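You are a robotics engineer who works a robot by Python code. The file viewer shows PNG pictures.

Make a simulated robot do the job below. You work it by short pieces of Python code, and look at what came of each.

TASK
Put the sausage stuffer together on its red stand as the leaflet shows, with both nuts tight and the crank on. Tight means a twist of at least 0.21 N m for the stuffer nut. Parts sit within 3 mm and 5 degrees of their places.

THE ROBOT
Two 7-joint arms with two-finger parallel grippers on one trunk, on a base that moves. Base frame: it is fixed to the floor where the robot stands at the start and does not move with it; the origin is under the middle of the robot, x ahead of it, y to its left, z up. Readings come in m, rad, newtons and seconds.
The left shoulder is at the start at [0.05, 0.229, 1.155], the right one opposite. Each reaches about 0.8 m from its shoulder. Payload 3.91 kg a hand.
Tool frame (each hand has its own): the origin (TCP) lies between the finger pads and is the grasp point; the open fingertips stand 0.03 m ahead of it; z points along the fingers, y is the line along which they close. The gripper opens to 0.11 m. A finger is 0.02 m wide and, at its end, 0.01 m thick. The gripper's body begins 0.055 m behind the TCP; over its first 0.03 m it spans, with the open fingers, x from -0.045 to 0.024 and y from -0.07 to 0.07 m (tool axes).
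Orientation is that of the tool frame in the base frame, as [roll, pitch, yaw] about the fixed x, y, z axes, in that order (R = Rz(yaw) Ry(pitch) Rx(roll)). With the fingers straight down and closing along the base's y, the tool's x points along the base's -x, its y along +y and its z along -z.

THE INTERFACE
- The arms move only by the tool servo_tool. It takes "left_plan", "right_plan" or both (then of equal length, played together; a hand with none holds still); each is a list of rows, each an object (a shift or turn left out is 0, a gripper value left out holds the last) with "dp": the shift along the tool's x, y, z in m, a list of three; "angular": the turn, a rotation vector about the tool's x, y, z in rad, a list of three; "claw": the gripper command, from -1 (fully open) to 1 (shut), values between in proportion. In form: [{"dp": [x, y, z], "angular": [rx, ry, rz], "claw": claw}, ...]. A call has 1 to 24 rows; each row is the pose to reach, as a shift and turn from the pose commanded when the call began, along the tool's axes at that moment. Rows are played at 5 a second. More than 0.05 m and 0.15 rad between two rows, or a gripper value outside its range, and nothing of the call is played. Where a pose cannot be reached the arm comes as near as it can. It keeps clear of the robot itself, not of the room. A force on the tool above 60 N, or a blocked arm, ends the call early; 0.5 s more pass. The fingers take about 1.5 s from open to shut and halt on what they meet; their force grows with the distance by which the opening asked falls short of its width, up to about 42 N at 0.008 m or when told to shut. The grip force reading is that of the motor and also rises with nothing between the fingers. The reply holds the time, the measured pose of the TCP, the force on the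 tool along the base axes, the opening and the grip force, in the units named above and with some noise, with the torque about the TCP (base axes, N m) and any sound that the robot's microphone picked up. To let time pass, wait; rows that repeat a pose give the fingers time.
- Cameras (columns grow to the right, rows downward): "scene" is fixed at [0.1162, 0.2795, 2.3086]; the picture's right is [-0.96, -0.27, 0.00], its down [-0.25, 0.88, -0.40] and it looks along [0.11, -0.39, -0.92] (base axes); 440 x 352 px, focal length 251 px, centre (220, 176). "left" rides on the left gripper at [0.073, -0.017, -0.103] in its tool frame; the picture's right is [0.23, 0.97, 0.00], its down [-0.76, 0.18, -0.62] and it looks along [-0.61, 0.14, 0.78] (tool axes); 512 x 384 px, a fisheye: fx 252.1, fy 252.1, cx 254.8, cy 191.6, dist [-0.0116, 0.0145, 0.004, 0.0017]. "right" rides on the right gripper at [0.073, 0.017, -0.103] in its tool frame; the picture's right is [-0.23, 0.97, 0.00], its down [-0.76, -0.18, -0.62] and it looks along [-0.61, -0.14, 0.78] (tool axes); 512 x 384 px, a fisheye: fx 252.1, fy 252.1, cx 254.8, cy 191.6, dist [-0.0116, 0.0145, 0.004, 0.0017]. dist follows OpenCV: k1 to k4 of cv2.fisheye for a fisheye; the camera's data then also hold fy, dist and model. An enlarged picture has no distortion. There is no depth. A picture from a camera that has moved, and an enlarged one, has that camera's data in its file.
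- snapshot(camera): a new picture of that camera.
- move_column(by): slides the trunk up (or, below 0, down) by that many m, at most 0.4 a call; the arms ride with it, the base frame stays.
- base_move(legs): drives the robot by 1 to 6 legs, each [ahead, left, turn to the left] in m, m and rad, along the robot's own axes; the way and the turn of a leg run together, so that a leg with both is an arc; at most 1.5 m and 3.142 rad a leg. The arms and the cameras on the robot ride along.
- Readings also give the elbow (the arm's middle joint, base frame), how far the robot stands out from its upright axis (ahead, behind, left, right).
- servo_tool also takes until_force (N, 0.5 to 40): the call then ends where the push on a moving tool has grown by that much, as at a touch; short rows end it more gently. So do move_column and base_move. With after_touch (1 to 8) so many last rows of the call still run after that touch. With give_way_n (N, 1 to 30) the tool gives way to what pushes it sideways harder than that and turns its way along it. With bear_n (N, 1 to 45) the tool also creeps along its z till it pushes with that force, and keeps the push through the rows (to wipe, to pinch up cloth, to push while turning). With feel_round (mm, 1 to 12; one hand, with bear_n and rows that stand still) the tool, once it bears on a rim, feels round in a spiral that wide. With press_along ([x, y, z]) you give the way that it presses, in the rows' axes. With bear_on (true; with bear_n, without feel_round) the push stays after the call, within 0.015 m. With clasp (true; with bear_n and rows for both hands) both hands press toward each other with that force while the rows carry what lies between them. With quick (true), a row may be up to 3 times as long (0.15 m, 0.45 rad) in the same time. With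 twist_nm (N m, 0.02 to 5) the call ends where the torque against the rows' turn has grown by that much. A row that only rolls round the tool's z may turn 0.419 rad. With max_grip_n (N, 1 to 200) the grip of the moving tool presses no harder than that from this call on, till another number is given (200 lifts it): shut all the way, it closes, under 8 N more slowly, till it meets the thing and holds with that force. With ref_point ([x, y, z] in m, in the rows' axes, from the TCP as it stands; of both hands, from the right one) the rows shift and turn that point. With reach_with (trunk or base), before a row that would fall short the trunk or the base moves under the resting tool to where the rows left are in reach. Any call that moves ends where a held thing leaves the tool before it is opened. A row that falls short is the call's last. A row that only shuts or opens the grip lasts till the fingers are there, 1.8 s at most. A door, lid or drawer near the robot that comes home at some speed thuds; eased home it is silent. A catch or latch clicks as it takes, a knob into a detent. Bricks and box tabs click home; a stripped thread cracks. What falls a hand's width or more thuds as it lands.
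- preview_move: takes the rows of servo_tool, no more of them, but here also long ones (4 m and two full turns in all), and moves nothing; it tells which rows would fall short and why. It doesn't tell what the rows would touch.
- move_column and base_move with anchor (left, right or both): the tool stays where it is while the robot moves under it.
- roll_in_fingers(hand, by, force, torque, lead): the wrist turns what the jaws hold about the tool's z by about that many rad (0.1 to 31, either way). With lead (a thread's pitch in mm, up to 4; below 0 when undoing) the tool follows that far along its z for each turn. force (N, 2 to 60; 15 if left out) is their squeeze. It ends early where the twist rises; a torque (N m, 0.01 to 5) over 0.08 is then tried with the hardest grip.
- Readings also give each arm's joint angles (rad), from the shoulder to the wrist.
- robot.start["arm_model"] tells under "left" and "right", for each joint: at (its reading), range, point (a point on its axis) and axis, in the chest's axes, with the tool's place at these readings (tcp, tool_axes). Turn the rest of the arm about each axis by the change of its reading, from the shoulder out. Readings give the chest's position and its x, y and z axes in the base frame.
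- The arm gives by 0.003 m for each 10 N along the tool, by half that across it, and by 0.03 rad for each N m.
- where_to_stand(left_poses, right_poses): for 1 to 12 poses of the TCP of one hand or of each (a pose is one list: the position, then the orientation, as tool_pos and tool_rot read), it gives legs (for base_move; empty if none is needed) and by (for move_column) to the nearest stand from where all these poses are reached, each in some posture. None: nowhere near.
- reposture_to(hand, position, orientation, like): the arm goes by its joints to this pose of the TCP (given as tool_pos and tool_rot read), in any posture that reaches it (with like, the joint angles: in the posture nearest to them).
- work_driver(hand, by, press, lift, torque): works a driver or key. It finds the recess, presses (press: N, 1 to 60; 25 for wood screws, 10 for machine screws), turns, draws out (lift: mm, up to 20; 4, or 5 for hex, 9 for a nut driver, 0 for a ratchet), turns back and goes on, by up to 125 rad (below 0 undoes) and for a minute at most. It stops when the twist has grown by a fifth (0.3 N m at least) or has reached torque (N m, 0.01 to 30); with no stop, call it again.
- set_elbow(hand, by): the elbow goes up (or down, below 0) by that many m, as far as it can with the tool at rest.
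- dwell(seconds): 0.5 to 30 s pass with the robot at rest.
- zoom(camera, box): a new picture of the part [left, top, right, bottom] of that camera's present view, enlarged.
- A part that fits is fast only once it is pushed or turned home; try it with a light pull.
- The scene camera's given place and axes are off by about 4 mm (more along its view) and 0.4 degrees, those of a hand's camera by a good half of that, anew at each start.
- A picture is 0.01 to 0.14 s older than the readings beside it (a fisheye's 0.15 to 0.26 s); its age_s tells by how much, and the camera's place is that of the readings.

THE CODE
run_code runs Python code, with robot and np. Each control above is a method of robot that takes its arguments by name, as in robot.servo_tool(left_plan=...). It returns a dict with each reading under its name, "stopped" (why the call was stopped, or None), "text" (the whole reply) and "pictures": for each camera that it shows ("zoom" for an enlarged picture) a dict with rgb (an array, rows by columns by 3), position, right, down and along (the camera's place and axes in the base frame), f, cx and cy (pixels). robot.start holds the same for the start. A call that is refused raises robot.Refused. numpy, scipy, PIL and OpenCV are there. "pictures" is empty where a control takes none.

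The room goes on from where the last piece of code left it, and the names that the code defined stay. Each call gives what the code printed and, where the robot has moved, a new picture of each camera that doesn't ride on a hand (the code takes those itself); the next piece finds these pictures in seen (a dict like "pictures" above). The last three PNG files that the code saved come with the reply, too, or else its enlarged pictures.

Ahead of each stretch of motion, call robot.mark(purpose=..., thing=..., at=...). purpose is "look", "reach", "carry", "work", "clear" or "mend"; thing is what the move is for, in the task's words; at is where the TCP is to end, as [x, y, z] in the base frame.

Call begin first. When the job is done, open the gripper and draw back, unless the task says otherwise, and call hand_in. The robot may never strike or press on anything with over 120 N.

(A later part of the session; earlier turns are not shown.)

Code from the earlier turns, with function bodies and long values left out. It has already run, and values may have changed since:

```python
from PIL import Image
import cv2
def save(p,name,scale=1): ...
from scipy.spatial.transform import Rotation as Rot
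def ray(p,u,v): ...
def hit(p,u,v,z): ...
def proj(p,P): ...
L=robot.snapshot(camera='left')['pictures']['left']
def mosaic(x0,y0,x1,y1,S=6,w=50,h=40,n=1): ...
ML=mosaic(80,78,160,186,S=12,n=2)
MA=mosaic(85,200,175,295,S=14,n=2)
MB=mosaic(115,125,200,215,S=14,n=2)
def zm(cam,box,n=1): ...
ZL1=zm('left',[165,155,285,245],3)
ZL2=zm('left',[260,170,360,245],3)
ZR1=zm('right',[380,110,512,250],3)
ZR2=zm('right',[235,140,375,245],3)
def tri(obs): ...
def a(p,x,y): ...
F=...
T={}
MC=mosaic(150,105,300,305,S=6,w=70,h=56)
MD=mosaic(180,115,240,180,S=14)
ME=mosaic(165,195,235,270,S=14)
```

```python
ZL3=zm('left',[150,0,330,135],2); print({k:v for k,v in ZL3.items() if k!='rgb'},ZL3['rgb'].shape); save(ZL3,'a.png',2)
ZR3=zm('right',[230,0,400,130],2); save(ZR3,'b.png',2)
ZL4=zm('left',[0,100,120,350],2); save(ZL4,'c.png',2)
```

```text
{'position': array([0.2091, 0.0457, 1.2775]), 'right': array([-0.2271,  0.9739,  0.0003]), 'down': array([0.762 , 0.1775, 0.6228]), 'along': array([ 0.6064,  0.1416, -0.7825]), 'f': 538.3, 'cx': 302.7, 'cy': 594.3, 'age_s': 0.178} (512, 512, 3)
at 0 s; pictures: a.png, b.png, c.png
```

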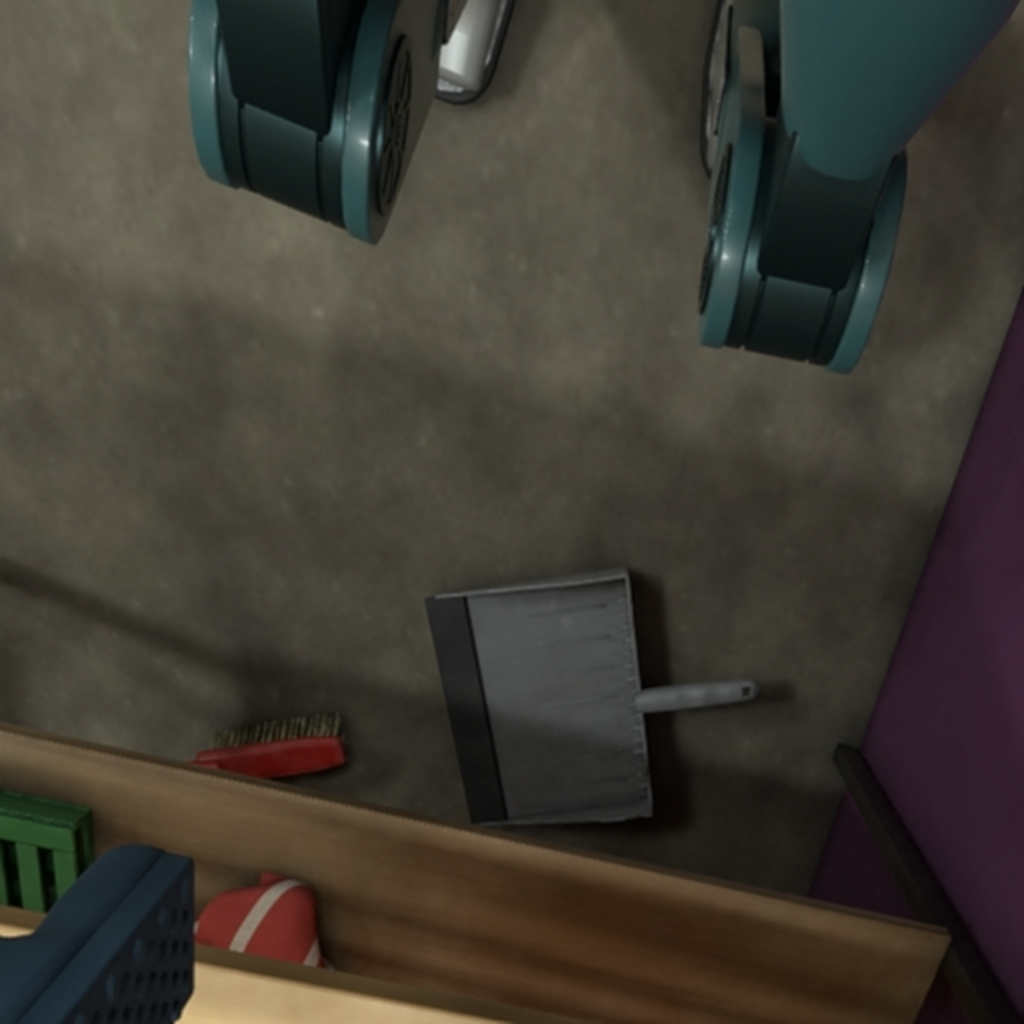

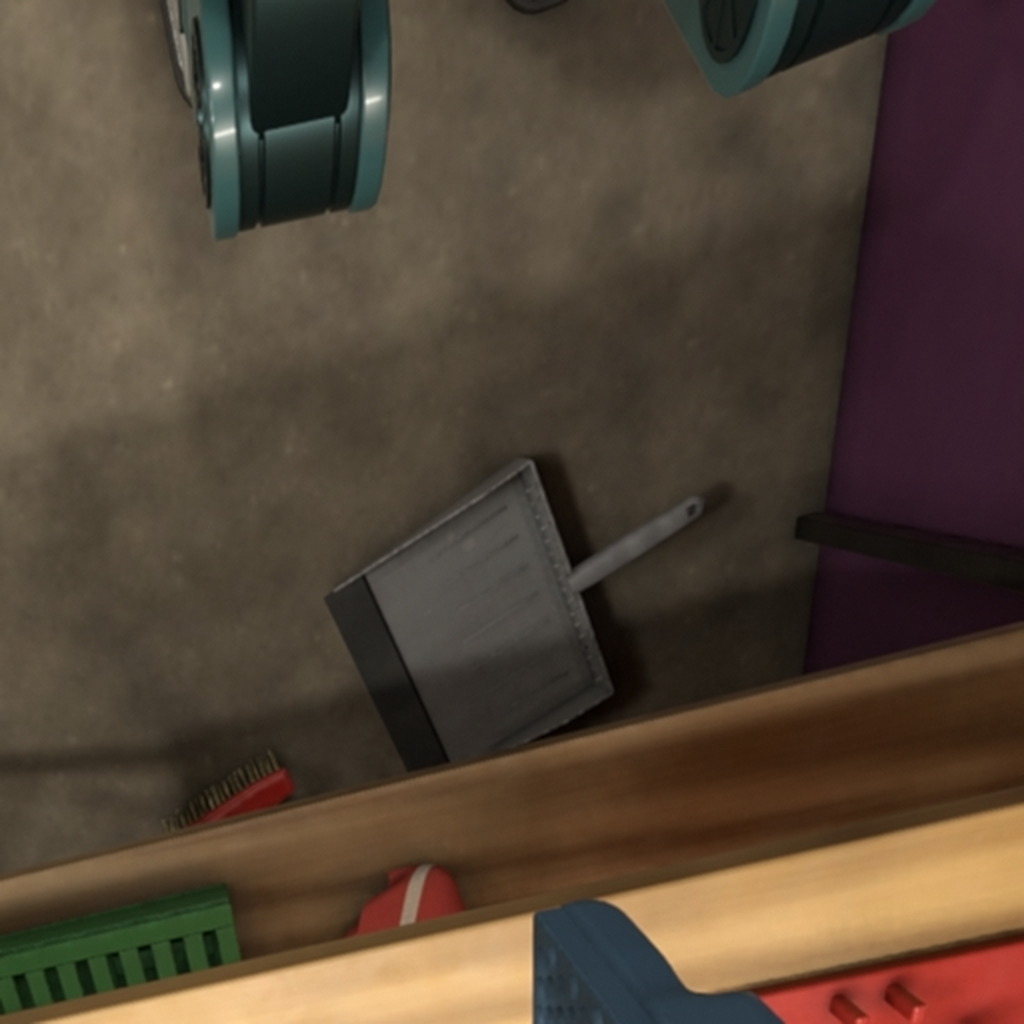

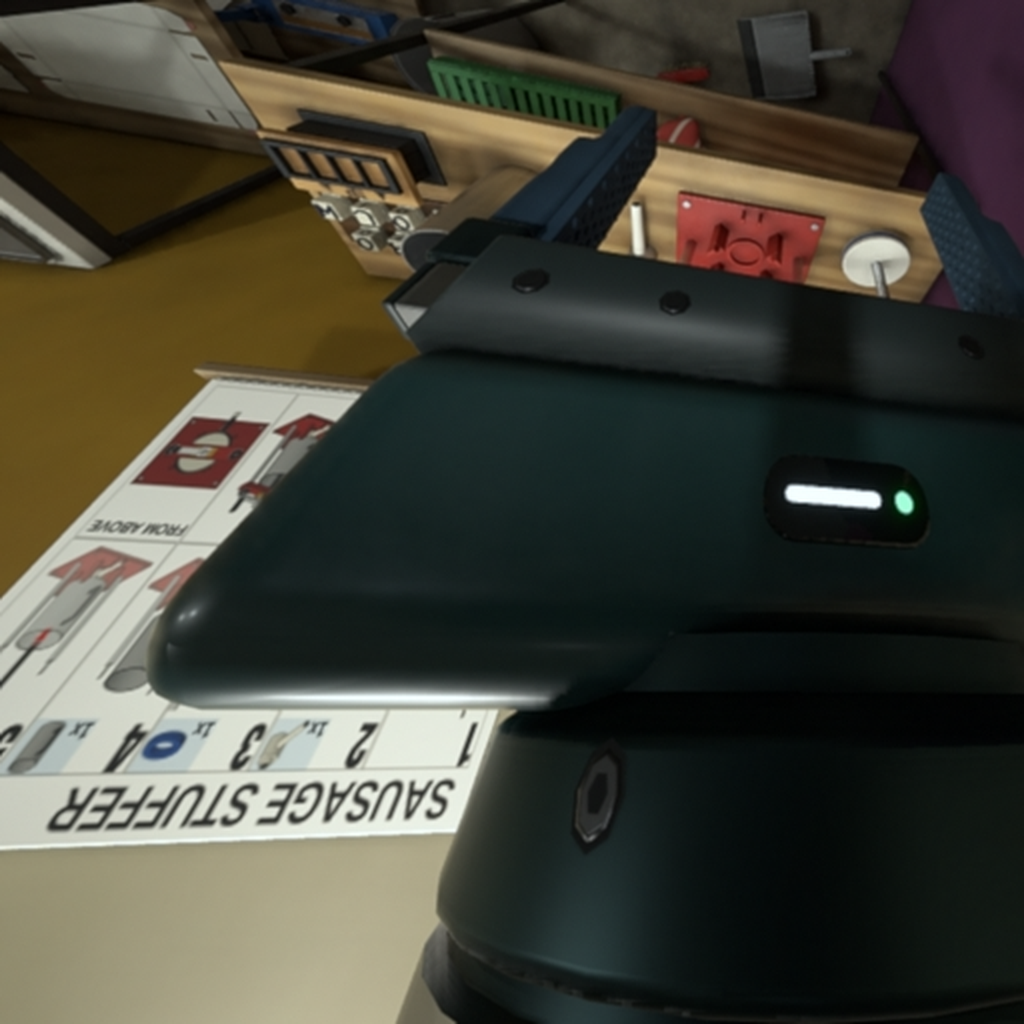

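```python
def h(p,x,y): return (p,x/2-.25,y/2-.25)
G={'kneeR':[h(ZL3,370,240),h(ZR3,375,205)],'kneeR2':[h(ZL3,215,180),h(ZR3,222,238)],
'kneeL':[h(ZL3,712,347),h(ZR3,728,95)],
'footR':[h(ZL3,455,103),h(ZR3,190,100)],
'dust':[h(ZL3,626,570),h(ZR3,527,459)],'dust2':[h(ZL3,426,600),h(ZR3,325,598)],
'shelfc':[h(ZL3,949,935),a(ZR1,408,31)],
'leafshelf':[h(ZL4,196,371),(ML,611*1.5,311*1.5)],
'leafcorner':[h(ZL4,214,381),(ML,593*1.5,327*1.5)],
}
for k,o in G.items(): print(k,*tri(o))
print(hit(ZL3,455/2,103/2,0.0))
for k,(p,u,v) in dict(gasket=(MB,346,692),nut1=(MB,441,411),nut2=(MB,512,221),barR=(MB,247,822),barL=(MB,86,1191),hub=(MA,431,462),crankend=(MA,497,263),tabR=(MB,1185,170)).items(): print(k,hit(p,u,v,0.81))
Xs=tri(G['leafshelf'])[0]
print(hit(ML,373*1.5,845*1.5,Xs[2]),hit(ML,204*1.5,805*1.5,Xs[2]))
```

```text
kneeR [ 0.1998 -0.0934  0.4661] [0.3 0.3]
kneeR2 [ 0.1938 -0.1801  0.4621] [0.2 0.2]
kneeL [0.1997 0.1112 0.4328] [1.4 1.4]
footR [ 0.0603 -0.1384 -0.191 ] [13.2 13.2]
dust [0.3843 0.1074 0.0572] [0.2 0.2]
dust2 [ 0.4629 -0.0872  0.0167] [1.4 1.4]
shelfc [0.493  0.3736 0.5351] [1. 1.]
leafshelf [ 0.7458 -0.5271  1.0508] [2.1 2.1]
leafcorner [ 0.7499 -0.5053  1.0577] [2.2 2.2]
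[ 0.0911 -0.1114  0.    ]
gasket [ 0.8034 -0.221   0.81  ]
nut1 [ 0.818  -0.3719  0.81  ]
nut2 [ 0.8253 -0.4812  0.81  ]
barR [ 0.8213 -0.1479  0.81  ]
barL [0.8185 0.0331 0.81  ]
hub [0.7896 0.1707 0.81  ]
crankend [0.7991 0.0843 0.81  ]
tabR [ 0.5124 -0.6003  0.81  ]
[ 0.7395 -0.0709  1.0508] [ 0.8627 -0.0667  1.0508]
at 0 s; pictures: none, as the robot has not moved
```

```python
MF=mosaic(0,215,130,300,S=8,w=70,h=56); save(MF,'a.png')
MG=mosaic(95,150,160,225,S=16,n=2); save(MG,'b.png')
ZL5=zm('left',[5,185,75,255],2); ZL6=zm('left',[0,235,60,295],2)
Image.fromarray(np.hstack([ZL5['rgb'],ZL6['rgb']])).resize((2048,1024),Image.LANCZOS).save('c.png')
```

```text
at 0 s; pictures: a.png, b.png
```

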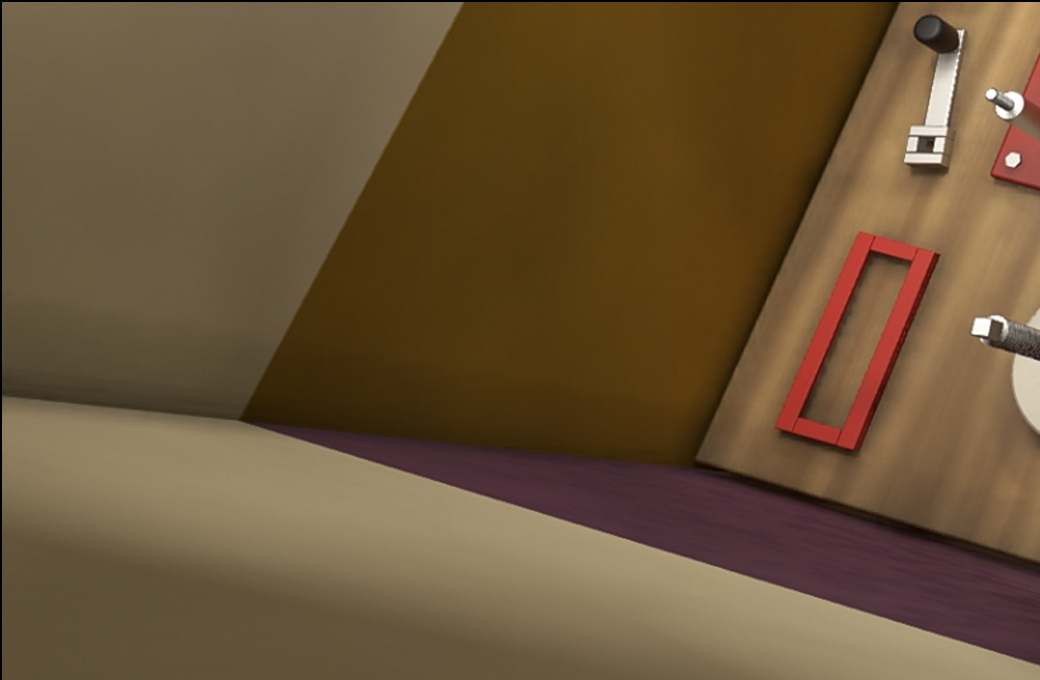

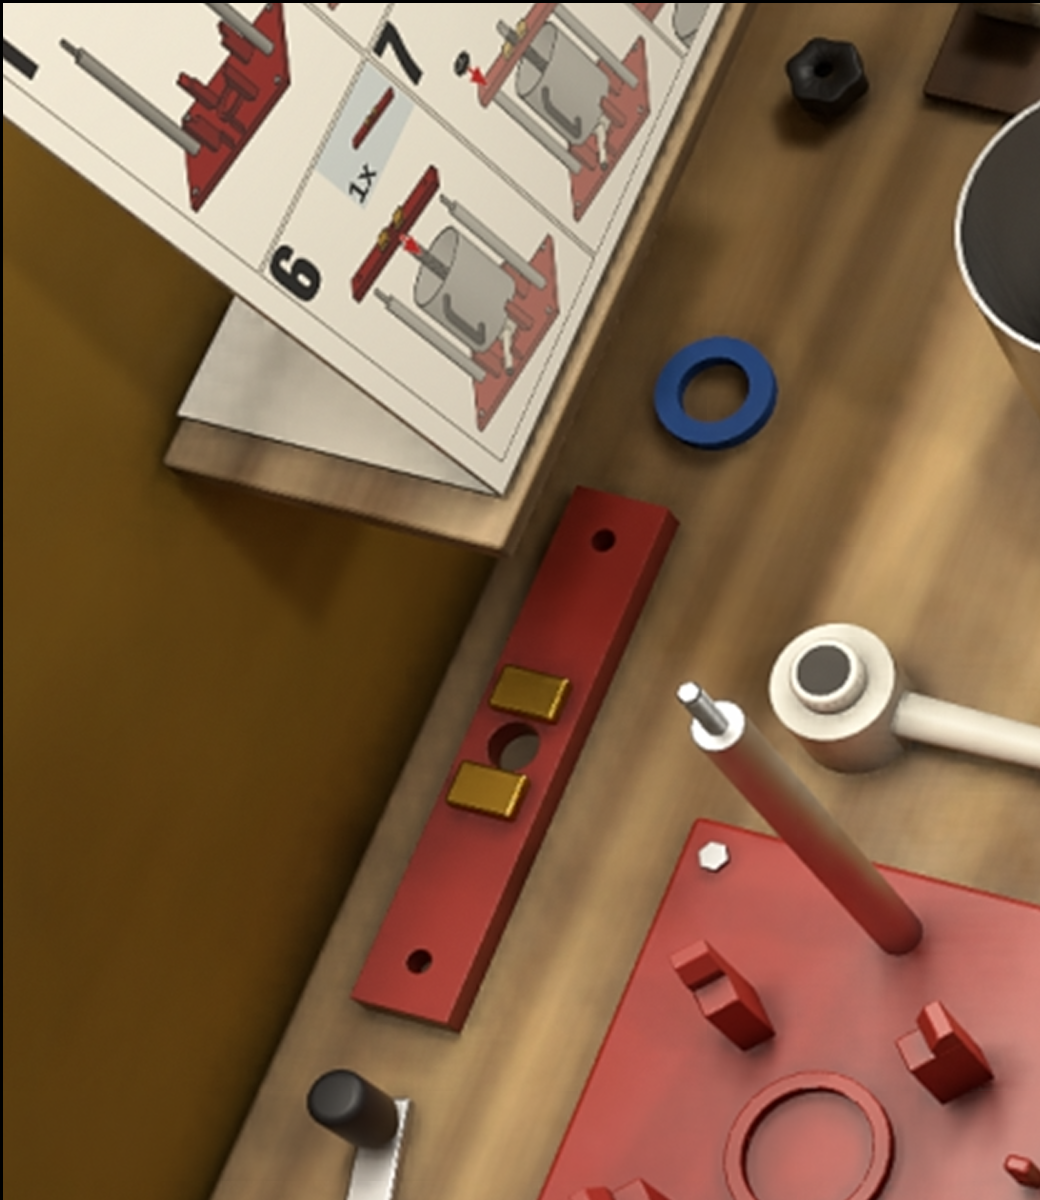

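```python
def RM(rpy): return Rot.from_euler('xyz',rpy).as_matrix()
st=robot.start
pL=np.array(st['left_tool_pos']);RL=RM(st['left_tool_rot']);pR=np.array(st['right_tool_pos']);RR=RM(st['right_tool_rot'])
def draw(p,segs,scale=1,col=(0,255,0),im=None):
    if im is None: im=cv2.resize(np.asarray(p['rgb']).astype(np.uint8),None,fx=scale,fy=scale,interpolation=cv2.INTER_CUBIC)
    for s in segs:
        s=np.array(s)
        if len(s)==2: s=np.linspace(s[0],s[1],12)
        uv=(proj(p,s)+.5)*scale-.5
        if np.abs(uv).max()<1e5: cv2.polylines(im,[np.round(uv*16).astype(np.int32)],False,col,1,cv2.LINE_AA,4)
    return im
def boxsegs(lo,hi,p=np.zeros(3),R=np.eye(3)):
    import itertools
    c=[np.array(v) for v in itertools.product(*zip(lo,hi))]
    return [[p+R@c[i],p+R@c[j]] for i in range(8) for j in range(i) if bin(i^j).count('1')==1]
def handsegs(p,R,w):
    s=[]
    for g in (1,-1):
        s+=boxsegs([-.01,g*w/2,-.03],[.01,g*(w/2+.01),.03],p,R)
    s+=boxsegs([-.024,-.065,-.12],[.024,.065,-.055],p,R)
    return s
ZL7=zm('left',[35,90,200,255],2);ZL8=zm('left',[310,140,475,305],2)
Image.fromarray(np.hstack([draw(z,handsegs(pL,RL,.11),2) for z in (ZL7,ZL8)])).save('a.png')
Image.fromarray(draw(L,handsegs(pL,RL,.11),2.5)).save('b.png')
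Image.fromarray(draw(MD,handsegs(pR,RR,.11),1)).save('c.png')
```

```text
at 0 s; pictures: b.png, c.png
```

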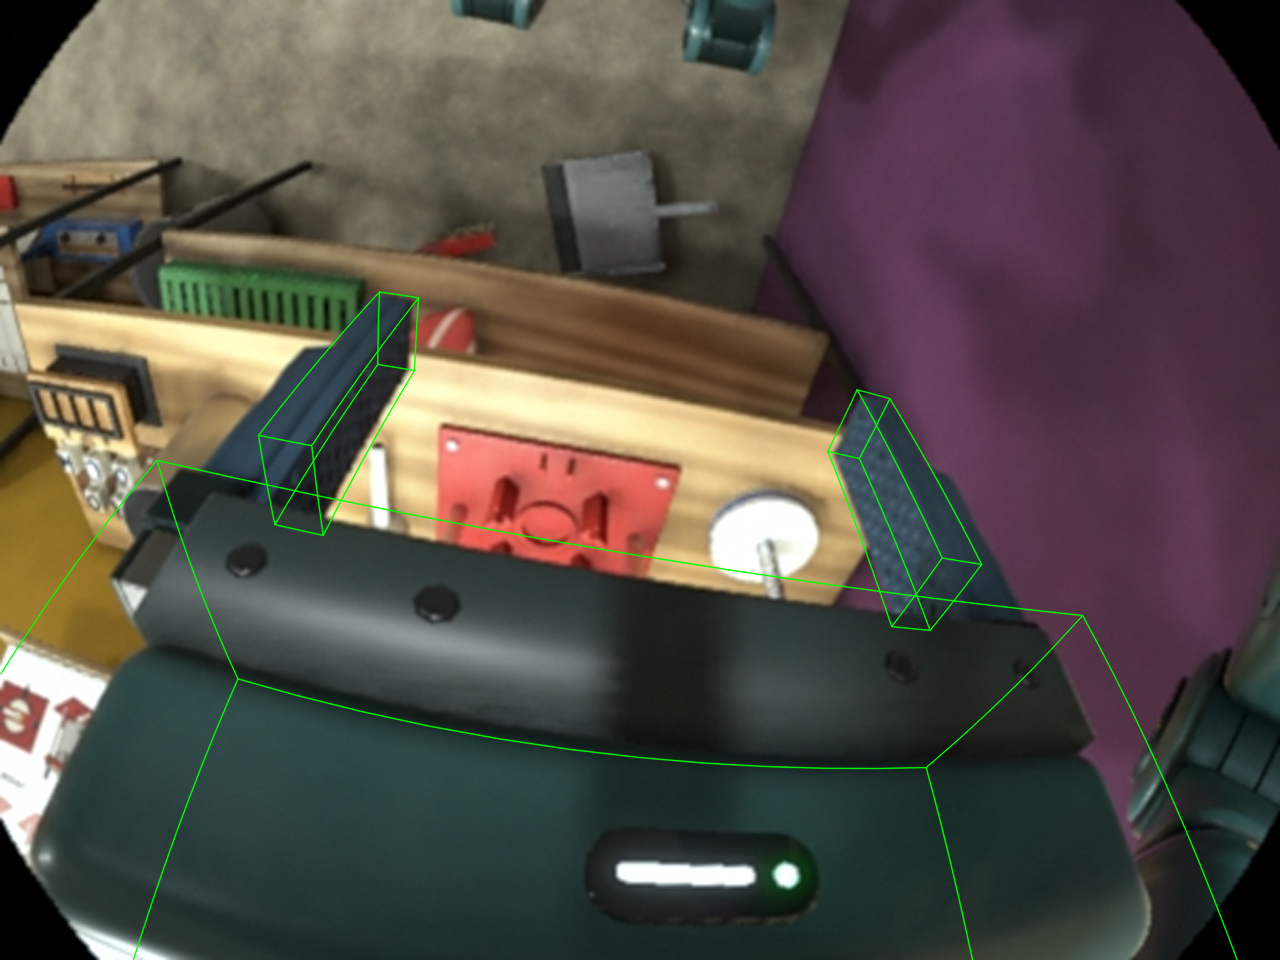

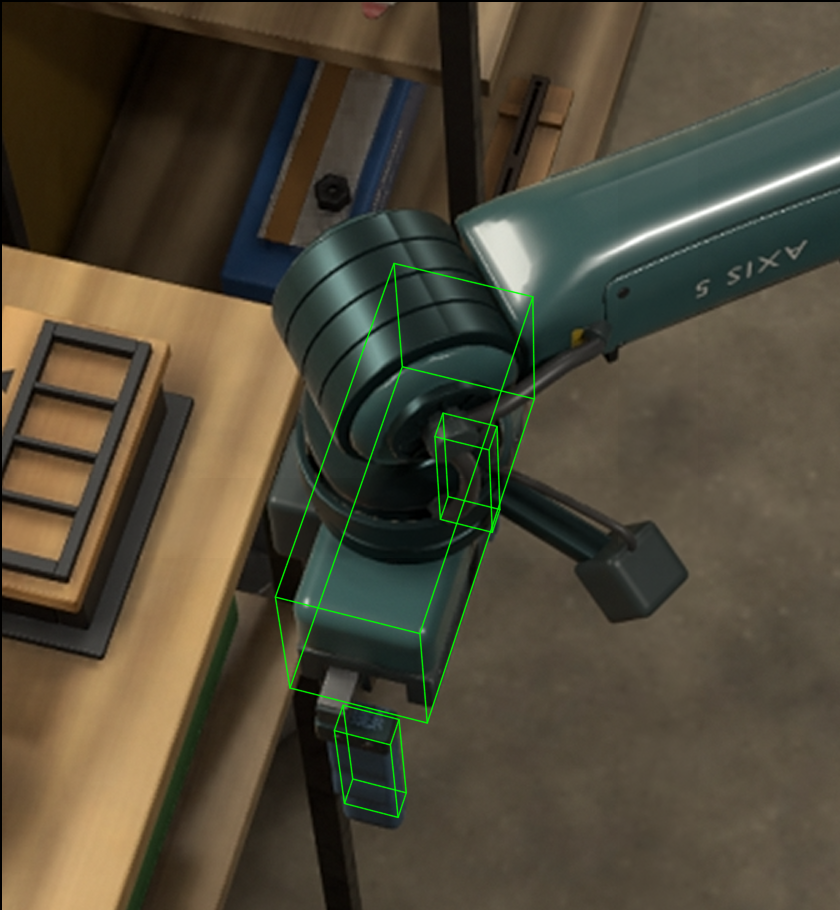

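View /workdir/runs/start0/a.png

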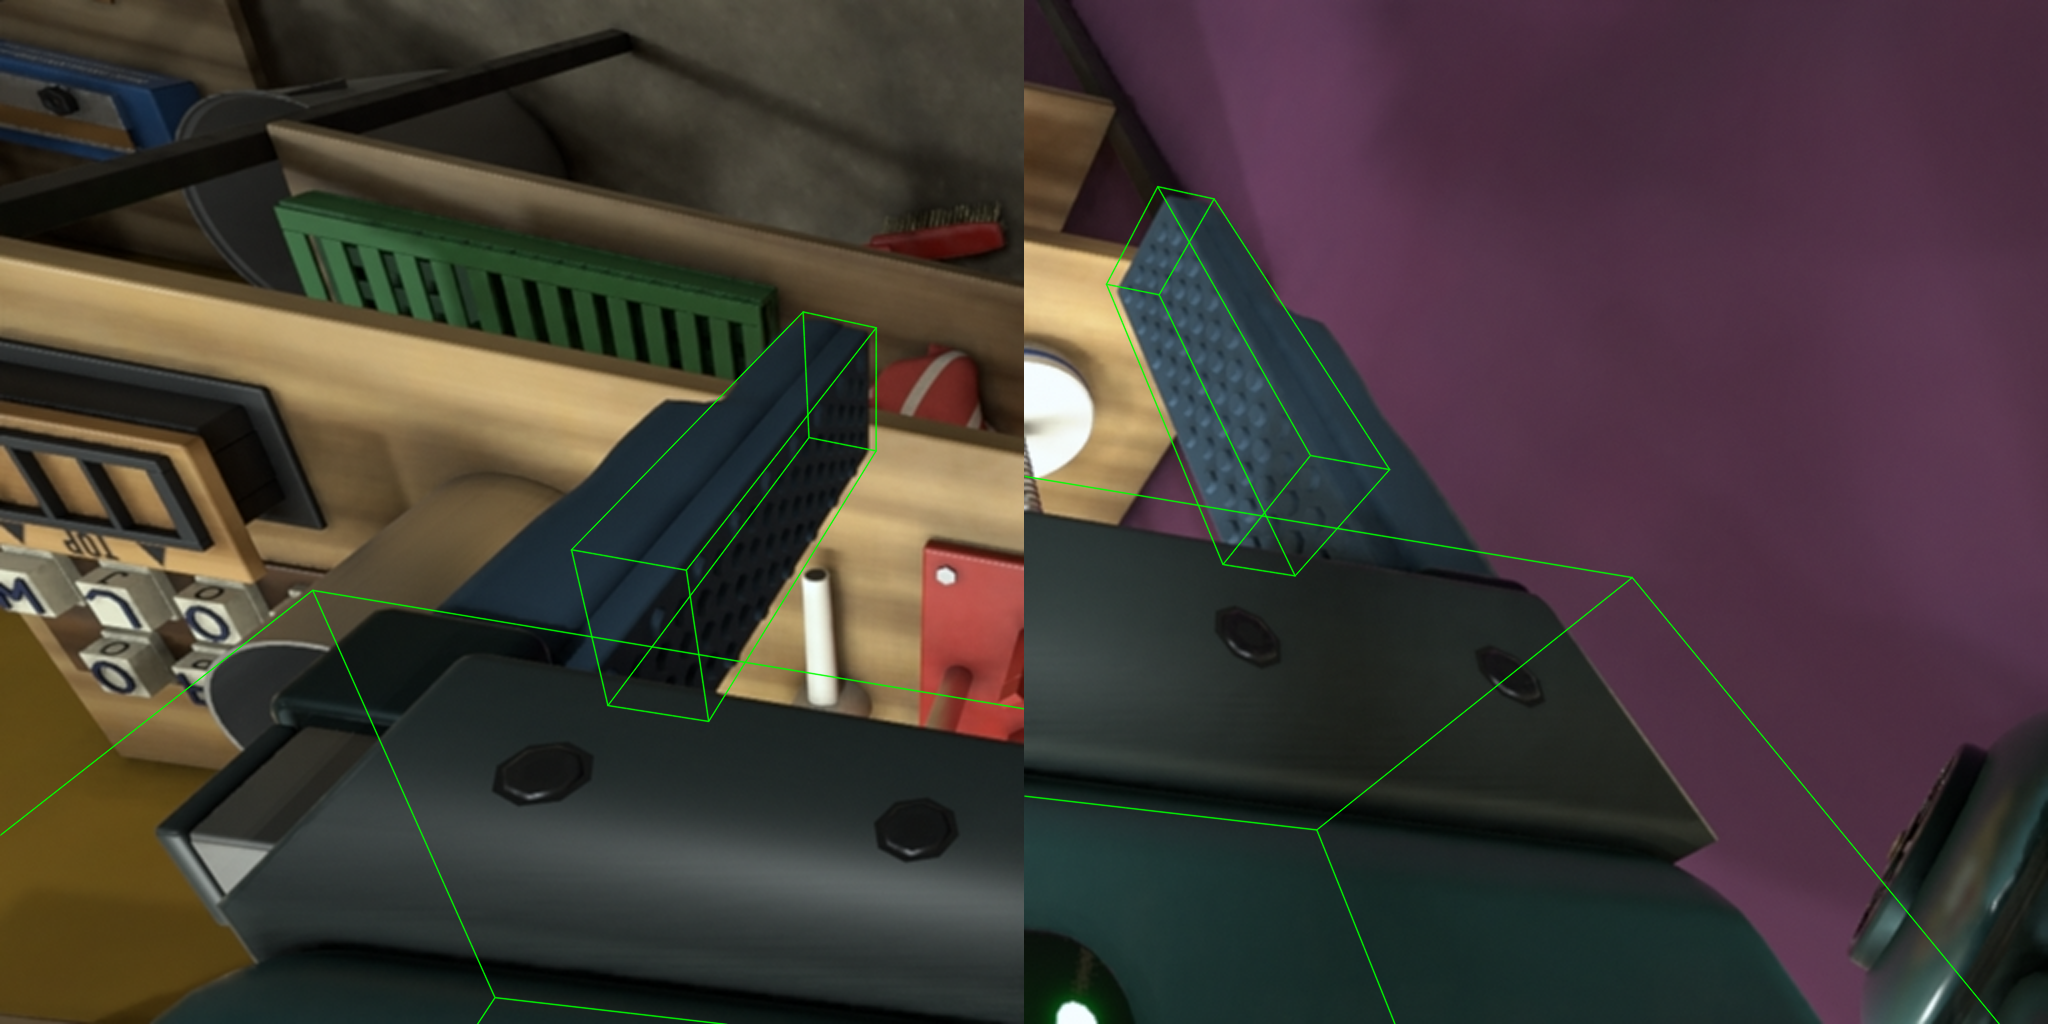

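```python
def tplane(p,u,v,pt,Rt,ax,val):
    o=Rt.T@(p['position']-pt); d=Rt.T@ray(p,u,v); return o+d*(val-o[ax])/d[ax]
for n,(x,y,val) in dict(tip=(869,333,.01),tipo=(815,320,.01),step0=(722,400,.01),step1=(665,402,.01),step2=(575,495,.01),root=(440,608,.01),car=(380,612,.011),car2=(275,700,.011),rail=(462,656,.024),rail2=(225,905,.024),rack=(158,830,.018)).items():
    print(n,tplane(*h(ZL7,x,y),pL,RL,0,val))
for n,(x,y,val) in dict(tip=(1168,198,.01),tip2=(1118,291,-.01),tipo=(1205,203,.01),step0=(1292,313,.01),step1=(1322,320,.01),root=(1490,578,.01),rail=(1540,600,.024),rail2=(1716,838,.024)).items():
    print(n,tplane(*h(ZL8,x-1024,y),pL,RL,0,val))
for n,(x,y) in dict(a=(160,647),b=(33,850),c=(1087,760),d=(1150,915)).items(): print(n,tplane(L,x/2.5,y/2.5,pL,RL,0,.024))
# wrist housing from scene (right hand)
for n,(x,y,z) in dict(w1=(273,305,1.39),w2=(400,210,1.39),w3=(522,350,1.39),w4=(375,460,1.39),cap=(450,432,1.39),mot=(272,500,1.29),mot2=(275,545,1.27),cam1=(688,572,1.31),cam2=(577,567,1.31),cam3=(648,520,1.31),cam4=(615,622,1.295)).items(): print(n,RR.T@(hit(MD,x,y,z)-pR))
```

```text
tip [ 0.01   -0.0553  0.0277]
tipo [ 0.01   -0.0627  0.0282]
step0 [ 0.01   -0.0645  0.0017]
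step1 [ 0.01   -0.0695 -0.0013]
step2 [ 0.01   -0.0688 -0.0217]
root [ 0.01   -0.0699 -0.0404]
car [ 0.011  -0.0724 -0.0429]
car2 [ 0.011  -0.0727 -0.0533]
rail [ 0.024  -0.0543 -0.0585]
rail2 [ 0.024  -0.054  -0.0766]
rack [ 0.018  -0.0649 -0.0693]
tip [0.01   0.0558 0.0266]
tip2 [-0.01    0.0568  0.0285]
tipo [0.01   0.0626 0.0277]
step0 [ 0.01    0.0657 -0.0006]
step1 [ 0.01    0.0702 -0.0009]
root [ 0.01    0.069  -0.0442]
rail [ 0.024   0.0532 -0.0592]
rail2 [ 0.024   0.0537 -0.077 ]
a [ 0.024  -0.0495 -0.0788]
b [ 0.024  -0.0521 -0.1002]
c [ 0.024   0.0502 -0.0801]
d [ 0.024   0.0512 -0.1007]
w1 [-0.0388  0.003  -0.1904]
w2 [-0.0113 -0.0408 -0.1904]
w3 [ 0.0392 -0.0024 -0.1904]
w4 [ 0.0073  0.0467 -0.1904]
cap [ 0.0263  0.0313 -0.1904]
mot [-0.0428  0.0165 -0.0905]
mot2 [-0.0415  0.0224 -0.0705]
cam1 [ 0.0991  0.0157 -0.1103]
cam2 [ 0.0642  0.0237 -0.1103]
cam3 [ 0.0817  0.0008 -0.1103]
cam4 [ 0.0794  0.032  -0.0953]
at 0 s; pictures: none, as the robot has not moved
```

```python
from scipy.optimize import least_squares
AM=robot.start['arm_model']
def fk(side,q,chest,Rc=np.eye(3)):
    m=AM[side];R=np.eye(3);t=np.zeros(3);pts=[];axs=[]
    for i in range(7):
        p=np.array(m['point'][i]);a_=np.array(m['axis'][i]);a_=a_/np.linalg.norm(a_)
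        pts.append(R@p+t);axs.append(R@a_)
        Ri=Rot.from_rotvec(a_*(q[i]-m['at'][i])).as_matrix()
        t=R@(p-Ri@p)+t;R=R@Ri
    p=R@np.array(m['tcp'])+t;Rt=R@np.array(m['tool_axes']).T
    return chest+Rc@p,Rc@Rt,chest+np.array(pts)@Rc.T,np.array(axs)@Rc.T
def ik(side,p,R,q0,chest,Rc=np.eye(3),it=60,elbow=None):
    q=np.array(q0,float);rg=np.array(AM[side]['range'])
    for k in range(it):
        pp,Rt,pts,axs=fk(side,q,chest,Rc)
        e=np.r_[p-pp,0.3*Rot.from_matrix(R@Rt.T).as_rotvec()]
        J=np.vstack([np.cross(axs,pp-pts).T,0.3*axs.T])
        if np.linalg.norm(e)<2e-4 and elbow is None: break
        Jp=J.T@np.linalg.inv(J@J.T+1e-4*np.eye(6))
        dq=Jp@e
        if elbow is not None and k<it-8:
            Je=np.cross(axs,pts[3]-pts).T;Je[:,3:]=0
            dq+=(np.eye(7)-Jp@J)@(Je.T@(np.array(elbow)-pts[3]))*6
        dq*=min(1,0.3/np.abs(dq).max())
        q=np.clip(q+dq,rg[:,0]+.02,rg[:,1]-.02)
    return q,np.linalg.norm(e),pts
# ---------- bundle adjustment
OBS=[]  # (point name, cam, picture, u, v, sigma in mrad)
def ob(name,cam,t,sig=1.2): OBS.append((name,cam,{k:v for k,v in t[0].items() if k!='rgb'},t[1],t[2],sig))
def camname(p):
    return 'scene' if p['position'][2]>2 else ('left' if p['position'][1]>0 else 'right')
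for k,o in list(F.items())+[(k,G[k]) for k in ('dust','dust2','shelfc','leafshelf','leafcorner')]:
    for t in o: ob(k,camname(t[0]),t,0.6 if camname(t[0])=='scene' else 1.5)
CAL={c:np.zeros(6) for c in ('scene','left','right')}
def cor(p,cam,d=None):
    d=CAL[cam] if d is None else d
    B=np.array([p['right'],p['down'],p['along']]).T
    B2=B@Rot.from_rotvec(d[:3]).as_matrix()
    q=dict(p);q['position']=np.array(p['position'])+B@d[3:];q['right'],q['down'],q['along']=B2.T;return q
PRI=[]  # functions of point dict -> residual list
def BA(verbose=True):
    global PT
    names=sorted({o[0] for o in OBS});cams=['scene','left','right']
    X0=[]
    for n in names:
        oo=[(cor(o[2],o[1]),o[3],o[4]) for o in OBS if o[0]==n]
        X0.append(tri(oo)[0] if len(oo)>1 else hit(*oo[0],0.82))
    Bs=np.array([np.array([o[2]['right'],o[2]['down'],o[2]['along']]).T for o in OBS])
    Os=np.array([o[2]['position'] for o in OBS]);ds=np.array([B.T@ray(o[2],o[3],o[4]) for B,o in zip(Bs,OBS)])
    ci=np.array([cams.index(o[1]) for o in OBS]);pi=np.array([names.index(o[0]) for o in OBS]);sg=np.array([o[5] for o in OBS])*1e-3
    sp=np.r_[[.005]*3,.004,.004,.008,[.003]*3,[.002]*3,[.003]*3,[.002]*3]
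    def f(x):
        C=x[:18].reshape(3,6);X=x[18:].reshape(-1,3)
        v=np.einsum('nji,nj->ni',Bs,X[pi]-Os)-C[ci,3:]
        d=Rot.from_rotvec(C[ci,:3]).apply(ds)
        r=np.cross(v/np.linalg.norm(v,axis=1)[:,None],d)/sg[:,None]
        P=dict(zip(names,X));ex=[np.atleast_1d(g(P,C)) for g in PRI]
        return np.concatenate([r.ravel(),x[:18]/sp]+ex)
    s=least_squares(f,np.r_[np.concatenate([CAL[c] for c in cams]),np.ravel(X0)],loss='soft_l1',f_scale=1.5,x_scale=1e-3)
    for i,c in enumerate(cams): CAL[c]=s.x[6*i:6*i+6]
    PT=dict(zip(names,s.x[18:].reshape(-1,3)))
    r=np.linalg.norm(s.fun[:3*len(OBS)].reshape(-1,3),axis=1)
    if verbose:
        for c in cams: print(c,CAL[c]*1000)
        for n in names: print(n,PT[n],np.round([r[i] for i,o in enumerate(OBS) if o[0]==n],1))
PRI.append(lambda P,C:np.array([P['FL'][2]-P['FR'][2],P['FL'][2]-P['BR'][2],P['FL'][2]-P['BL'][2],P['tablecorner'][2]-P['tablecornerB'][2]])/3e-4)
PRI.append(lambda P,C:np.r_[(P['Lstud']-P['Lsh'])[:2],(P['spindle_sh']-P['pistonbase'])[:2]]/3e-4)
BA()
```

```text
scene [ 3.2097  0.1274  4.0162 -0.4866 -0.9046  2.133 ]
left [ 0.1983  0.4072  1.6817  0.5264 -0.6578  0.4578]
right [-2.1314 -0.3942 -4.1525 -0.2007  0.6581 -0.4978]
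BL [0.7244 0.1572 0.816 ] [0.4 0.5]
BR [ 0.7273 -0.0434  0.816 ] [0.  0.1]
FL [0.5645 0.1547 0.816 ] [0.  0.2 0.4 0.5]
FR [ 0.5665 -0.0455  0.816 ] [0.7 0.8]
Lsh [0.6447 0.1451 1.0518] [0.1 0.7]
Lstud [0.6446 0.1452 1.0837] [0.8 0.3]
dust [0.3875 0.1106 0.0312] [0.1 0.1]
dust2 [ 0.4679 -0.088  -0.01  ] [0.2 0.2]
handleBot [ 0.5956 -0.2335  0.8436] [0.3 0.3]
handleTop [ 0.5976 -0.2341  0.9304] [0.1 0.1]
leafcorner [ 0.7557 -0.5152  1.0528] [0. 0.]
leafshelf [ 0.7516 -0.5374  1.0456] [0. 0.]
nozsh [ 0.6993 -0.1158  0.8426] [0.1 0.1]
noztip [ 0.5791 -0.1184  0.8238] [0.2 0.2]
noztop [ 0.6997 -0.1156  0.8557] [0. 0.]
pegL [0.564  0.0671 0.836 ] [0.2 1.1 1.1]
pegR [0.5638 0.0416 0.8366] [0.1 1.  1. ]
pistonbase [0.6089 0.2731 0.829 ] [0.5 0.5 1.2]
plateFL [0.5496 0.1676 0.8124] [0.4 1.1 2.1]
ring [0.6469 0.055  0.8171] [0.1 0.1]
shelfc [0.4954 0.3784 0.5259] [0.3 0.4]
spindle_sh [0.609 0.273 1.02 ] [1.3 0.5]
tablecorner [0.4798 0.3997 0.8043] [0.6 0.9]
tablecornerB [0.8569 0.4071 0.8043] [0.1 0.2]
at 0 s; pictures: none, as the robot has not moved
```

```python
cA,cB,cG=cor(MA,'scene'),cor(MB,'scene'),cor(MG,'scene')
for k,(p,u,v,z) in dict(gasket=(cG,714,391,.808),g1=(cG,654,395,.808),g2=(cG,776,385,.808),gi1=(cG,678,395,.808),gi2=(cG,749,387,.808),nut1=(cB,441,411,.822),nut2=(cB,512,221,.822),barR=(cG,603,540,.816),barL=(cG,419,961,.816),barC=(cG,515,746,.816),b1=(cG,579,488,.816),b2=(cG,668,509,.816),b3=(cG,354,996,.816),b4=(cG,449,1018,.816),hub=(cA,431,462,.824),crankend=(cA,497,263,.81),Rstud=(cG,689,692,1.0837),Rsh=(cG,718,725,1.0518),sptop=(cA,526,782,1.045),
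  s1=(cA,746,138,.872),s2=(cA,958,191,.872),s3=(cA,657,355,.872),s4=(cA,871,394,.872),shelfF=(cG,506,549,1.0456),shelfB=(cG,166,460,1.0456)).items(): print(k,hit(p,u,v,z))
def circfit(P):
    P=np.array(P)[:,:2];A=np.c_[2*P,np.ones(len(P))];s=np.linalg.lstsq(A,(P**2).sum(1),rcond=None)[0];r=np.sqrt(s[2]+s[0]**2+s[1]**2);return s[:2],r,np.std(np.linalg.norm(P-s[:2],axis=1))
rimS=[(558,545),(600,460),(710,421),(800,450),(832,525),(790,620),(690,665),(600,635)]
rimR=[(90,1330),(130,1268),(290,1222),(420,1248),(478,1298)]
for z in (.94,.95,.96): print(z,circfit([hit(cB,u,v,z) for u,v in rimS]),circfit([hit(*a(cor(ZR2,'right'),u,v),z) for u,v in rimR]))
print('piston',circfit([hit(cA,u,v,.829) for u,v in [(583,870),(745,701),(862,810),(700,990),(620,768),(830,915)]]))
print('nozbody',circfit([hit(cG,u,v,.8426) for u,v in [(770,688),(836,625),(896,680),(828,742)]]),circfit([hit(cG,u,v,.8557) for u,v in [(790,672),(826,640),(859,668),(823,703)]]))
print('ring in/out',circfit([hit(cA,u,v,.817) for u,v in [(790,312),(852,251),(905,303),(840,366)]]),circfit([hit(cA,u,v,.817) for u,v in [(774,314),(853,237),(919,302),(838,380)]]))
```

```text
gasket [ 0.808  -0.2301  0.808 ]
g1 [ 0.831  -0.2218  0.808 ]
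g2 [ 0.7845 -0.2394  0.808 ]
gi1 [ 0.8215 -0.2244  0.808 ]
gi2 [ 0.7949 -0.2356  0.808 ]
nut1 [ 0.8152 -0.3755  0.822 ]
nut2 [ 0.8221 -0.4842  0.822 ]
barR [ 0.8215 -0.1545  0.816 ]
barL [0.8192 0.0257 0.816 ]
barC [ 0.8196 -0.0645  0.816 ]
b1 [ 0.84   -0.1729  0.816 ]
b2 [ 0.8017 -0.174   0.816 ]
b3 [0.8374 0.0451 0.816 ]
b4 [0.7987 0.0433 0.816 ]
hub [0.7874 0.1637 0.824 ]
crankend [0.803  0.0762 0.81  ]
Rstud [ 0.6467 -0.0352  1.0837]
Rsh [ 0.6467 -0.0351  1.0518]
sptop [0.6087 0.2727 1.045 ]
s1 [0.6959 0.007  0.872 ]
s2 [0.6011 0.0045 0.872 ]
s3 [0.6948 0.1023 0.872 ]
s4 [0.6038 0.0937 0.872 ]
shelfF [ 0.7434 -0.0761  1.0456]
shelfB [ 0.8693 -0.0752  1.0456]
0.94 (array([ 0.6285, -0.2941]), np.float64(0.0596245127769694), np.float64(0.0007363850768214829)) (array([ 0.6375, -0.29  ]), np.float64(0.06072381356191196), np.float64(0.00032455258495983245))
0.95 (array([ 0.6247, -0.2899]), np.float64(0.0591883454321273), np.float64(0.0007309982466608688)) (array([ 0.6268, -0.2888]), np.float64(0.05905143878059214), np.float64(0.00031561418787213113))
0.96 (array([ 0.621 , -0.2857]), np.float64(0.05875217808728069), np.float64(0.0007256114165002676)) (array([ 0.6161, -0.2877]), np.float64(0.05737906399926849), np.float64(0.00030667579078440065))
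piston (array([0.6069, 0.2722]), np.float64(0.05490827228236609), np.float64(0.0007802229092879619))
nozbody (array([ 0.6987, -0.1152]), np.float64(0.024237302894508747), np.float64(8.483181741806106e-05)) (array([ 0.6985, -0.1153]), np.float64(0.013086160721593043), np.float64(0.00014868785833461676))
ring in/out (array([0.6463, 0.0549]), np.float64(0.024780385781678977), np.float64(0.00021723818322762553)) (array([0.6467, 0.055 ]), np.float64(0.031018614566341467), np.float64(5.796516676055665e-05))
at 0 s; pictures: none, as the robot has not moved
```

```python
from scipy.interpolate import PchipInterpolator, CubicSpline
from scipy.spatial.transform import RotationSpline, Slerp
D=np.deg2rad
def Rz(a): return Rot.from_euler('z',a).as_matrix()
def Ry(a): return Rot.from_euler('y',a).as_matrix()
def Rx(a): return Rot.from_euler('x',a).as_matrix()
R0=np.diag([1.,-1,-1])   # fingers down, camera on the far (+x) side
def ori(tilt=0,yaw=0): return Rz(D(yaw))@Ry(-D(tilt))@R0   # fingers lean forward by tilt
TZ=0.802
OB={'table':('b',[.48,-.61,.77],[.86,.405,TZ]),'wall':('b',[.859,-2,0],[1.2,1,3]),'wallL':('b',[-2,.405,0],[1,.8,3]),
'shelf':('b',[.742,-.54,1.025],[.87,-.074,1.05]),'leaf':('b',[.75,-.52,1.05],[.87,-.095,1.35]),
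'plate':('b',[.55,-.06,TZ],[.743,.17,.8125]),
'postL':('c',[.6447,.1451],.0095,TZ,1.052),'postR':('c',[.6467,-.0351],.0095,TZ,1.052),'studL':('c',[.6447,.1451],.004,TZ,1.084),'studR':('c',[.6467,-.0351],.004,TZ,1.084),
'cyl':('c',[.625,-.289],.06,TZ,.951),'handle':('c',[.585,-.21],.018,.835,.94),'piston':('c',[.608,.273],.057,TZ,.829),'spindle':('c',[.609,.273],.009,TZ,1.046),
'bar':('b',[.80,-.174,TZ],[.84,.045,.824]),'crank':('b',[.775,.075,TZ],[.81,.18,.826]),'knob':('c',[.795,.087],.011,TZ,.865),
'stamps':('b',[.62,-.60,TZ],[.77,-.37,.835]),'stampH':('b',[.51,-.56,TZ],[.63,-.37,.87])}
CS=np.array([.6457,.055])
for i,(sx,sy) in enumerate([(1,1),(1,-1),(-1,1),(-1,-1)]):
    OB[f'sup{i}']=('c',CS+np.array([sx,sy])*.037,.009,TZ,.858);OB[f'supb{i}']=('c',CS+np.array([sx,sy])*.047,.008,TZ,.873)
def sdf(o,P):
    if o[0]=='b':
        lo,hi=np.array(o[1]),np.array(o[2]);d=np.abs(P-(lo+hi)/2)-(hi-lo)/2
    else:
        d=np.c_[np.linalg.norm(P[:,:2]-o[1],axis=1)-o[2],np.abs(P[:,2]-(o[3]+o[4])/2)-(o[4]-o[3])/2]
    return np.linalg.norm(np.maximum(d,0),axis=1)+np.minimum(d.max(1),0)
def boxpts(lo,hi,s=.006):
    lo,hi=np.minimum(lo,hi),np.maximum(lo,hi)
    g=np.stack(np.meshgrid(*[np.linspace(l,h_,max(2,int((h_-l)/s)+2)) for l,h_ in zip(lo,hi)],indexing='ij'),-1).reshape(-1,3)
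    return g[((g==lo)|(g==hi)).any(1)]
def handparts(side,w):
    H={};g=1 if side=='right' else -1
    H['finger']=(np.vstack([boxpts([-.01,s*w/2,0],[.01,s*(w/2+.01),.03],.004) for s in(1,-1)]+[boxpts([-.012,s*w/2,-.058],[.012,s*(w/2+.017),0.002]) for s in(1,-1)]),0)
    H['body']=(np.vstack([boxpts([-.024,-.055,-.105],[.024,.055,-.055]),boxpts([-.045,-.026,-.11],[0,.026,-.055])]),0)
    H['neck']=(np.array([[0,0,z] for z in(-.125,-.14,-.16)]),.04)
    H['cam']=(np.array([[.081,.018*g,-.112]]),.021);H['stalk']=(np.linspace([.03,0,-.125],[.07,.016*g,-.113],5),.01)
    return H
def clear(side,p,R,w,pts=None,skip=(),extra=None,top=4):
    H={k:(p+v[0]@R.T,v[1]) for k,v in handparts(side,w).items()}
    H['wrist']=((p-R[:,2]*.19)[None],.055)
    if pts is not None:
        H['fore']=(np.linspace(pts[5],pts[3],25),.042);H['elbow']=(pts[3][None],.07);H['upper']=(np.linspace(pts[1],pts[3],15),.05)
    if extra is not None: H['load']=(p+extra@R.T,0)
    out=[]
    for n,o in OB.items():
        if n in skip: continue
        for k,(P,r) in H.items():
            if (k,n) in skip: continue
            out.append((round(float(sdf(o,P).min()-r)*1000),k,n))
    return sorted(out)[:top]
S=robot.start
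def upd(r):
    global S
    S=r
    return r
def pose(side): return np.array(S[side+'_tool_pos']),RM(S[side+'_tool_rot'])
def chest(): return np.array(S['chest position']),np.array(S['chest axes']).T
def path(side,wps,v=.035,w=.12,n=None,start=None,vend=None):
    """wps: list of (pos,R). Smooth path through them, eased at both ends."""
    p0,R_0=pose(side) if start is None else start
    Ps=np.array([p0]+[np.array(x[0],float) for x in wps]);Rs=Rot.from_matrix([R_0]+[x[1] for x in wps])
    seg=[max(np.linalg.norm(Ps[i+1]-Ps[i])/v,(Rs[i].inv()*Rs[i+1]).magnitude()/w,1e-3) for i in range(len(Ps)-1)]
    s=np.r_[0,np.cumsum(seg)];fp=PchipInterpolator(s,Ps);fr=Slerp(s,Rs)
    if n is None: n=int(np.ceil(s[-1]+1.5))
    t=np.arange(n+1)-.5;vel=np.clip(np.minimum(t[1:]+.3,n-t[1:]+.1)/2,0.05,1);u=np.cumsum(vel)/vel.sum()*s[-1];u[-1]=s[-1]
    return [(fp(x),fr(min(x,s[-1])).as_matrix()) for x in u]
def claw(w): return float(np.clip(1-2*w/.11,-1,1))
def rows(side,P,ws=None):
    p0,R_0=pose(side);out=[]
    for i,(p,R) in enumerate(P):
        r={'dp':[float(x) for x in R_0.T@(p-p0)],'angular':[float(x) for x in Rot.from_matrix(R_0.T@R).as_rotvec()]}
        if ws is not None: r['claw']=claw(ws[i] if hasattr(ws,'__len__') else ws)
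        out.append(r)
    return out
def check(side,P,w,q=None,ch=None,skip=(),extra=None,every=1,show=True):
    q=np.array(S[side+'_joint angles']) if q is None else q;ch=chest()[0] if ch is None else ch
    for i,(p,R) in enumerate(P):
        q,e,pts=ik(side,p,R,q,ch)
        if show and (i%every==0 or i==len(P)-1): print(i,np.round(p,3),'e%.1f'%(e*1000),np.round(q,2),'elb',np.round(pts[3],2),clear(side,p,R,w[i] if hasattr(w,'__len__') else w,pts,skip,extra,3))
    return q
def rep(r,side):
    print('t',r['time'],'stopped',r['stopped'],'pos',np.array(r[side+'_tool_pos']),'rot',r[side+'_tool_rot'],'F',r[side+'_wrist_force'],'T',r[side+'_ft_torque'],'w',r[side+'_width'],'grip',r[side+'_finger_force'],'elb',r[side+'_elbow'],'q',r[side+'_joint angles'],'chest',r['chest position'])
def go(side,P,ws=None,**kw):
    r=upd(robot.servo_tool(**{side+'_plan':rows(side,P,ws)},**kw));rep(r,side)
    ex=[l for l in r['text'].split('\n') if not any(l.startswith(k) for k in ('time','left_','right_','trunk travel','robot x','stands out','chest ','at '))]
    if ex: print('  >>',ex)
    return r
ch=np.array([.24,-.07,1.155]);d=ch-chest()[0]
def tcp(tip,R): return np.array(tip)-R[:,2]*.03
qR=np.array(S['right_joint angles']);qL=np.array(S['left_joint angles'])
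Rn=ori(25,1.5)
for mid in (90,-90):
    print('via',mid)
    P=path('right',[([.60,-.20,1.15],ori(12,mid)),([.63,-.115,.98],Rn)],start=(pR+d,RR),w=.14)
    q1=check('right',P,.075,qR,ch,every=4)
```

```text
via 90
0 [ 0.562 -0.329  1.2  ] e0.1 [-0.1   2.32  0.6   2.01 -0.71  1.58 -2.37] elb [ 0.33 -0.52  1.37] [(136, 'wrist', 'leaf'), (141, 'body', 'leaf'), (147, 'neck', 'leaf')]
4 [ 0.577 -0.277  1.191] e0.0 [-0.15  2.52  0.56  1.97 -0.53  1.41 -1.88] elb [ 0.35 -0.47  1.41] [(113, 'wrist', 'leaf'), (117, 'body', 'leaf'), (126, 'fore', 'leaf')]
8 [ 0.591 -0.23   1.17 ] e0.2 [-0.29  2.55  0.67  1.97 -0.51  1.28 -1.23] elb [ 0.38 -0.46  1.4 ] [(96, 'body', 'leaf'), (98, 'wrist', 'leaf'), (103, 'finger', 'leaf')]
12 [ 0.603 -0.191  1.142] e0.2 [-0.42  2.55  0.79  2.03 -0.63  1.1  -0.53] elb [ 0.41 -0.46  1.39] [(91, 'finger', 'leaf'), (92, 'body', 'leaf'), (101, 'wrist', 'leaf')]
16 [ 0.615 -0.156  1.093] e0.3 [-0.63  2.55  0.98  2.16 -1.09  0.96  0.42] elb [ 0.46 -0.46  1.36] [(78, 'cam', 'leaf'), (81, 'finger', 'shelf'), (86, 'finger', 'leaf')]
20 [ 0.625 -0.128  1.022] e29.8 [-1.13  2.55  1.31  2.22 -1.71  1.26  1.4 ] elb [ 0.53 -0.46  1.26] [(35, 'finger', 'postR'), (41, 'finger', 'studR'), (50, 'body', 'studR')]
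23 [ 0.63  -0.115  0.98 ] e94.4 [-1.13  2.55  1.21  2.21 -1.86  1.28  1.84] elb [ 0.53 -0.46  1.26] [(16, 'finger', 'postR'), (22, 'body', 'postR'), (22, 'finger', 'studR')]
via -90
0 [ 0.562 -0.329  1.2  ] e0.2 [-0.12  2.31  0.63  2.01 -0.72  1.6  -2.46] elb [ 0.33 -0.52  1.37] [(136, 'wrist', 'leaf'), (141, 'body', 'leaf'), (147, 'neck', 'leaf')]
4 [ 0.576 -0.278  1.191] e0.0 [-0.32  2.45  0.81  1.96 -0.72  1.58 -2.85] elb [ 0.38 -0.49  1.39] [(114, 'wrist', 'leaf'), (117, 'body', 'leaf'), (127, 'fore', 'leaf')]
8 [ 0.59  -0.232  1.171] e0.6 [-0.96  2.45  1.54  1.93 -1.01  1.89 -2.98] elb [ 0.5  -0.48  1.3 ] [(96, 'body', 'leaf'), (99, 'wrist', 'leaf'), (104, 'finger', 'leaf')]
12 [ 0.602 -0.194  1.145] e139.5 [-1.13  2.55  1.78  1.93 -1.2   1.99 -2.98] elb [ 0.53 -0.46  1.27] [(93, 'body', 'leaf'), (93, 'finger', 'leaf'), (99, 'wrist', 'leaf')]
16 [ 0.613 -0.161  1.101] e288.7 [-1.13  2.55  1.69  2.04 -1.39  1.85 -2.98] elb [ 0.53 -0.46  1.27] [(82, 'finger', 'studR'), (84, 'finger', 'shelf'), (86, 'finger', 'leaf')]
20 [ 0.623 -0.133  1.038] e416.7 [-1.13  2.55  1.37  2.14 -1.6   1.51 -2.98] elb [ 0.53 -0.46  1.26] [(35, 'finger', 'postR'), (41, 'finger', 'studR'), (43, 'body', 'studR')]
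24 [ 0.63  -0.115  0.98 ] e536.4 [-0.93  2.55  0.95  2.19 -1.68  0.99 -2.98] elb [ 0.51 -0.46  1.3 ] [(16, 'finger', 'postR'), (22, 'body', 'postR'), (22, 'finger', 'studR')]
at 0 s; pictures: none, as the robot has not moved
```

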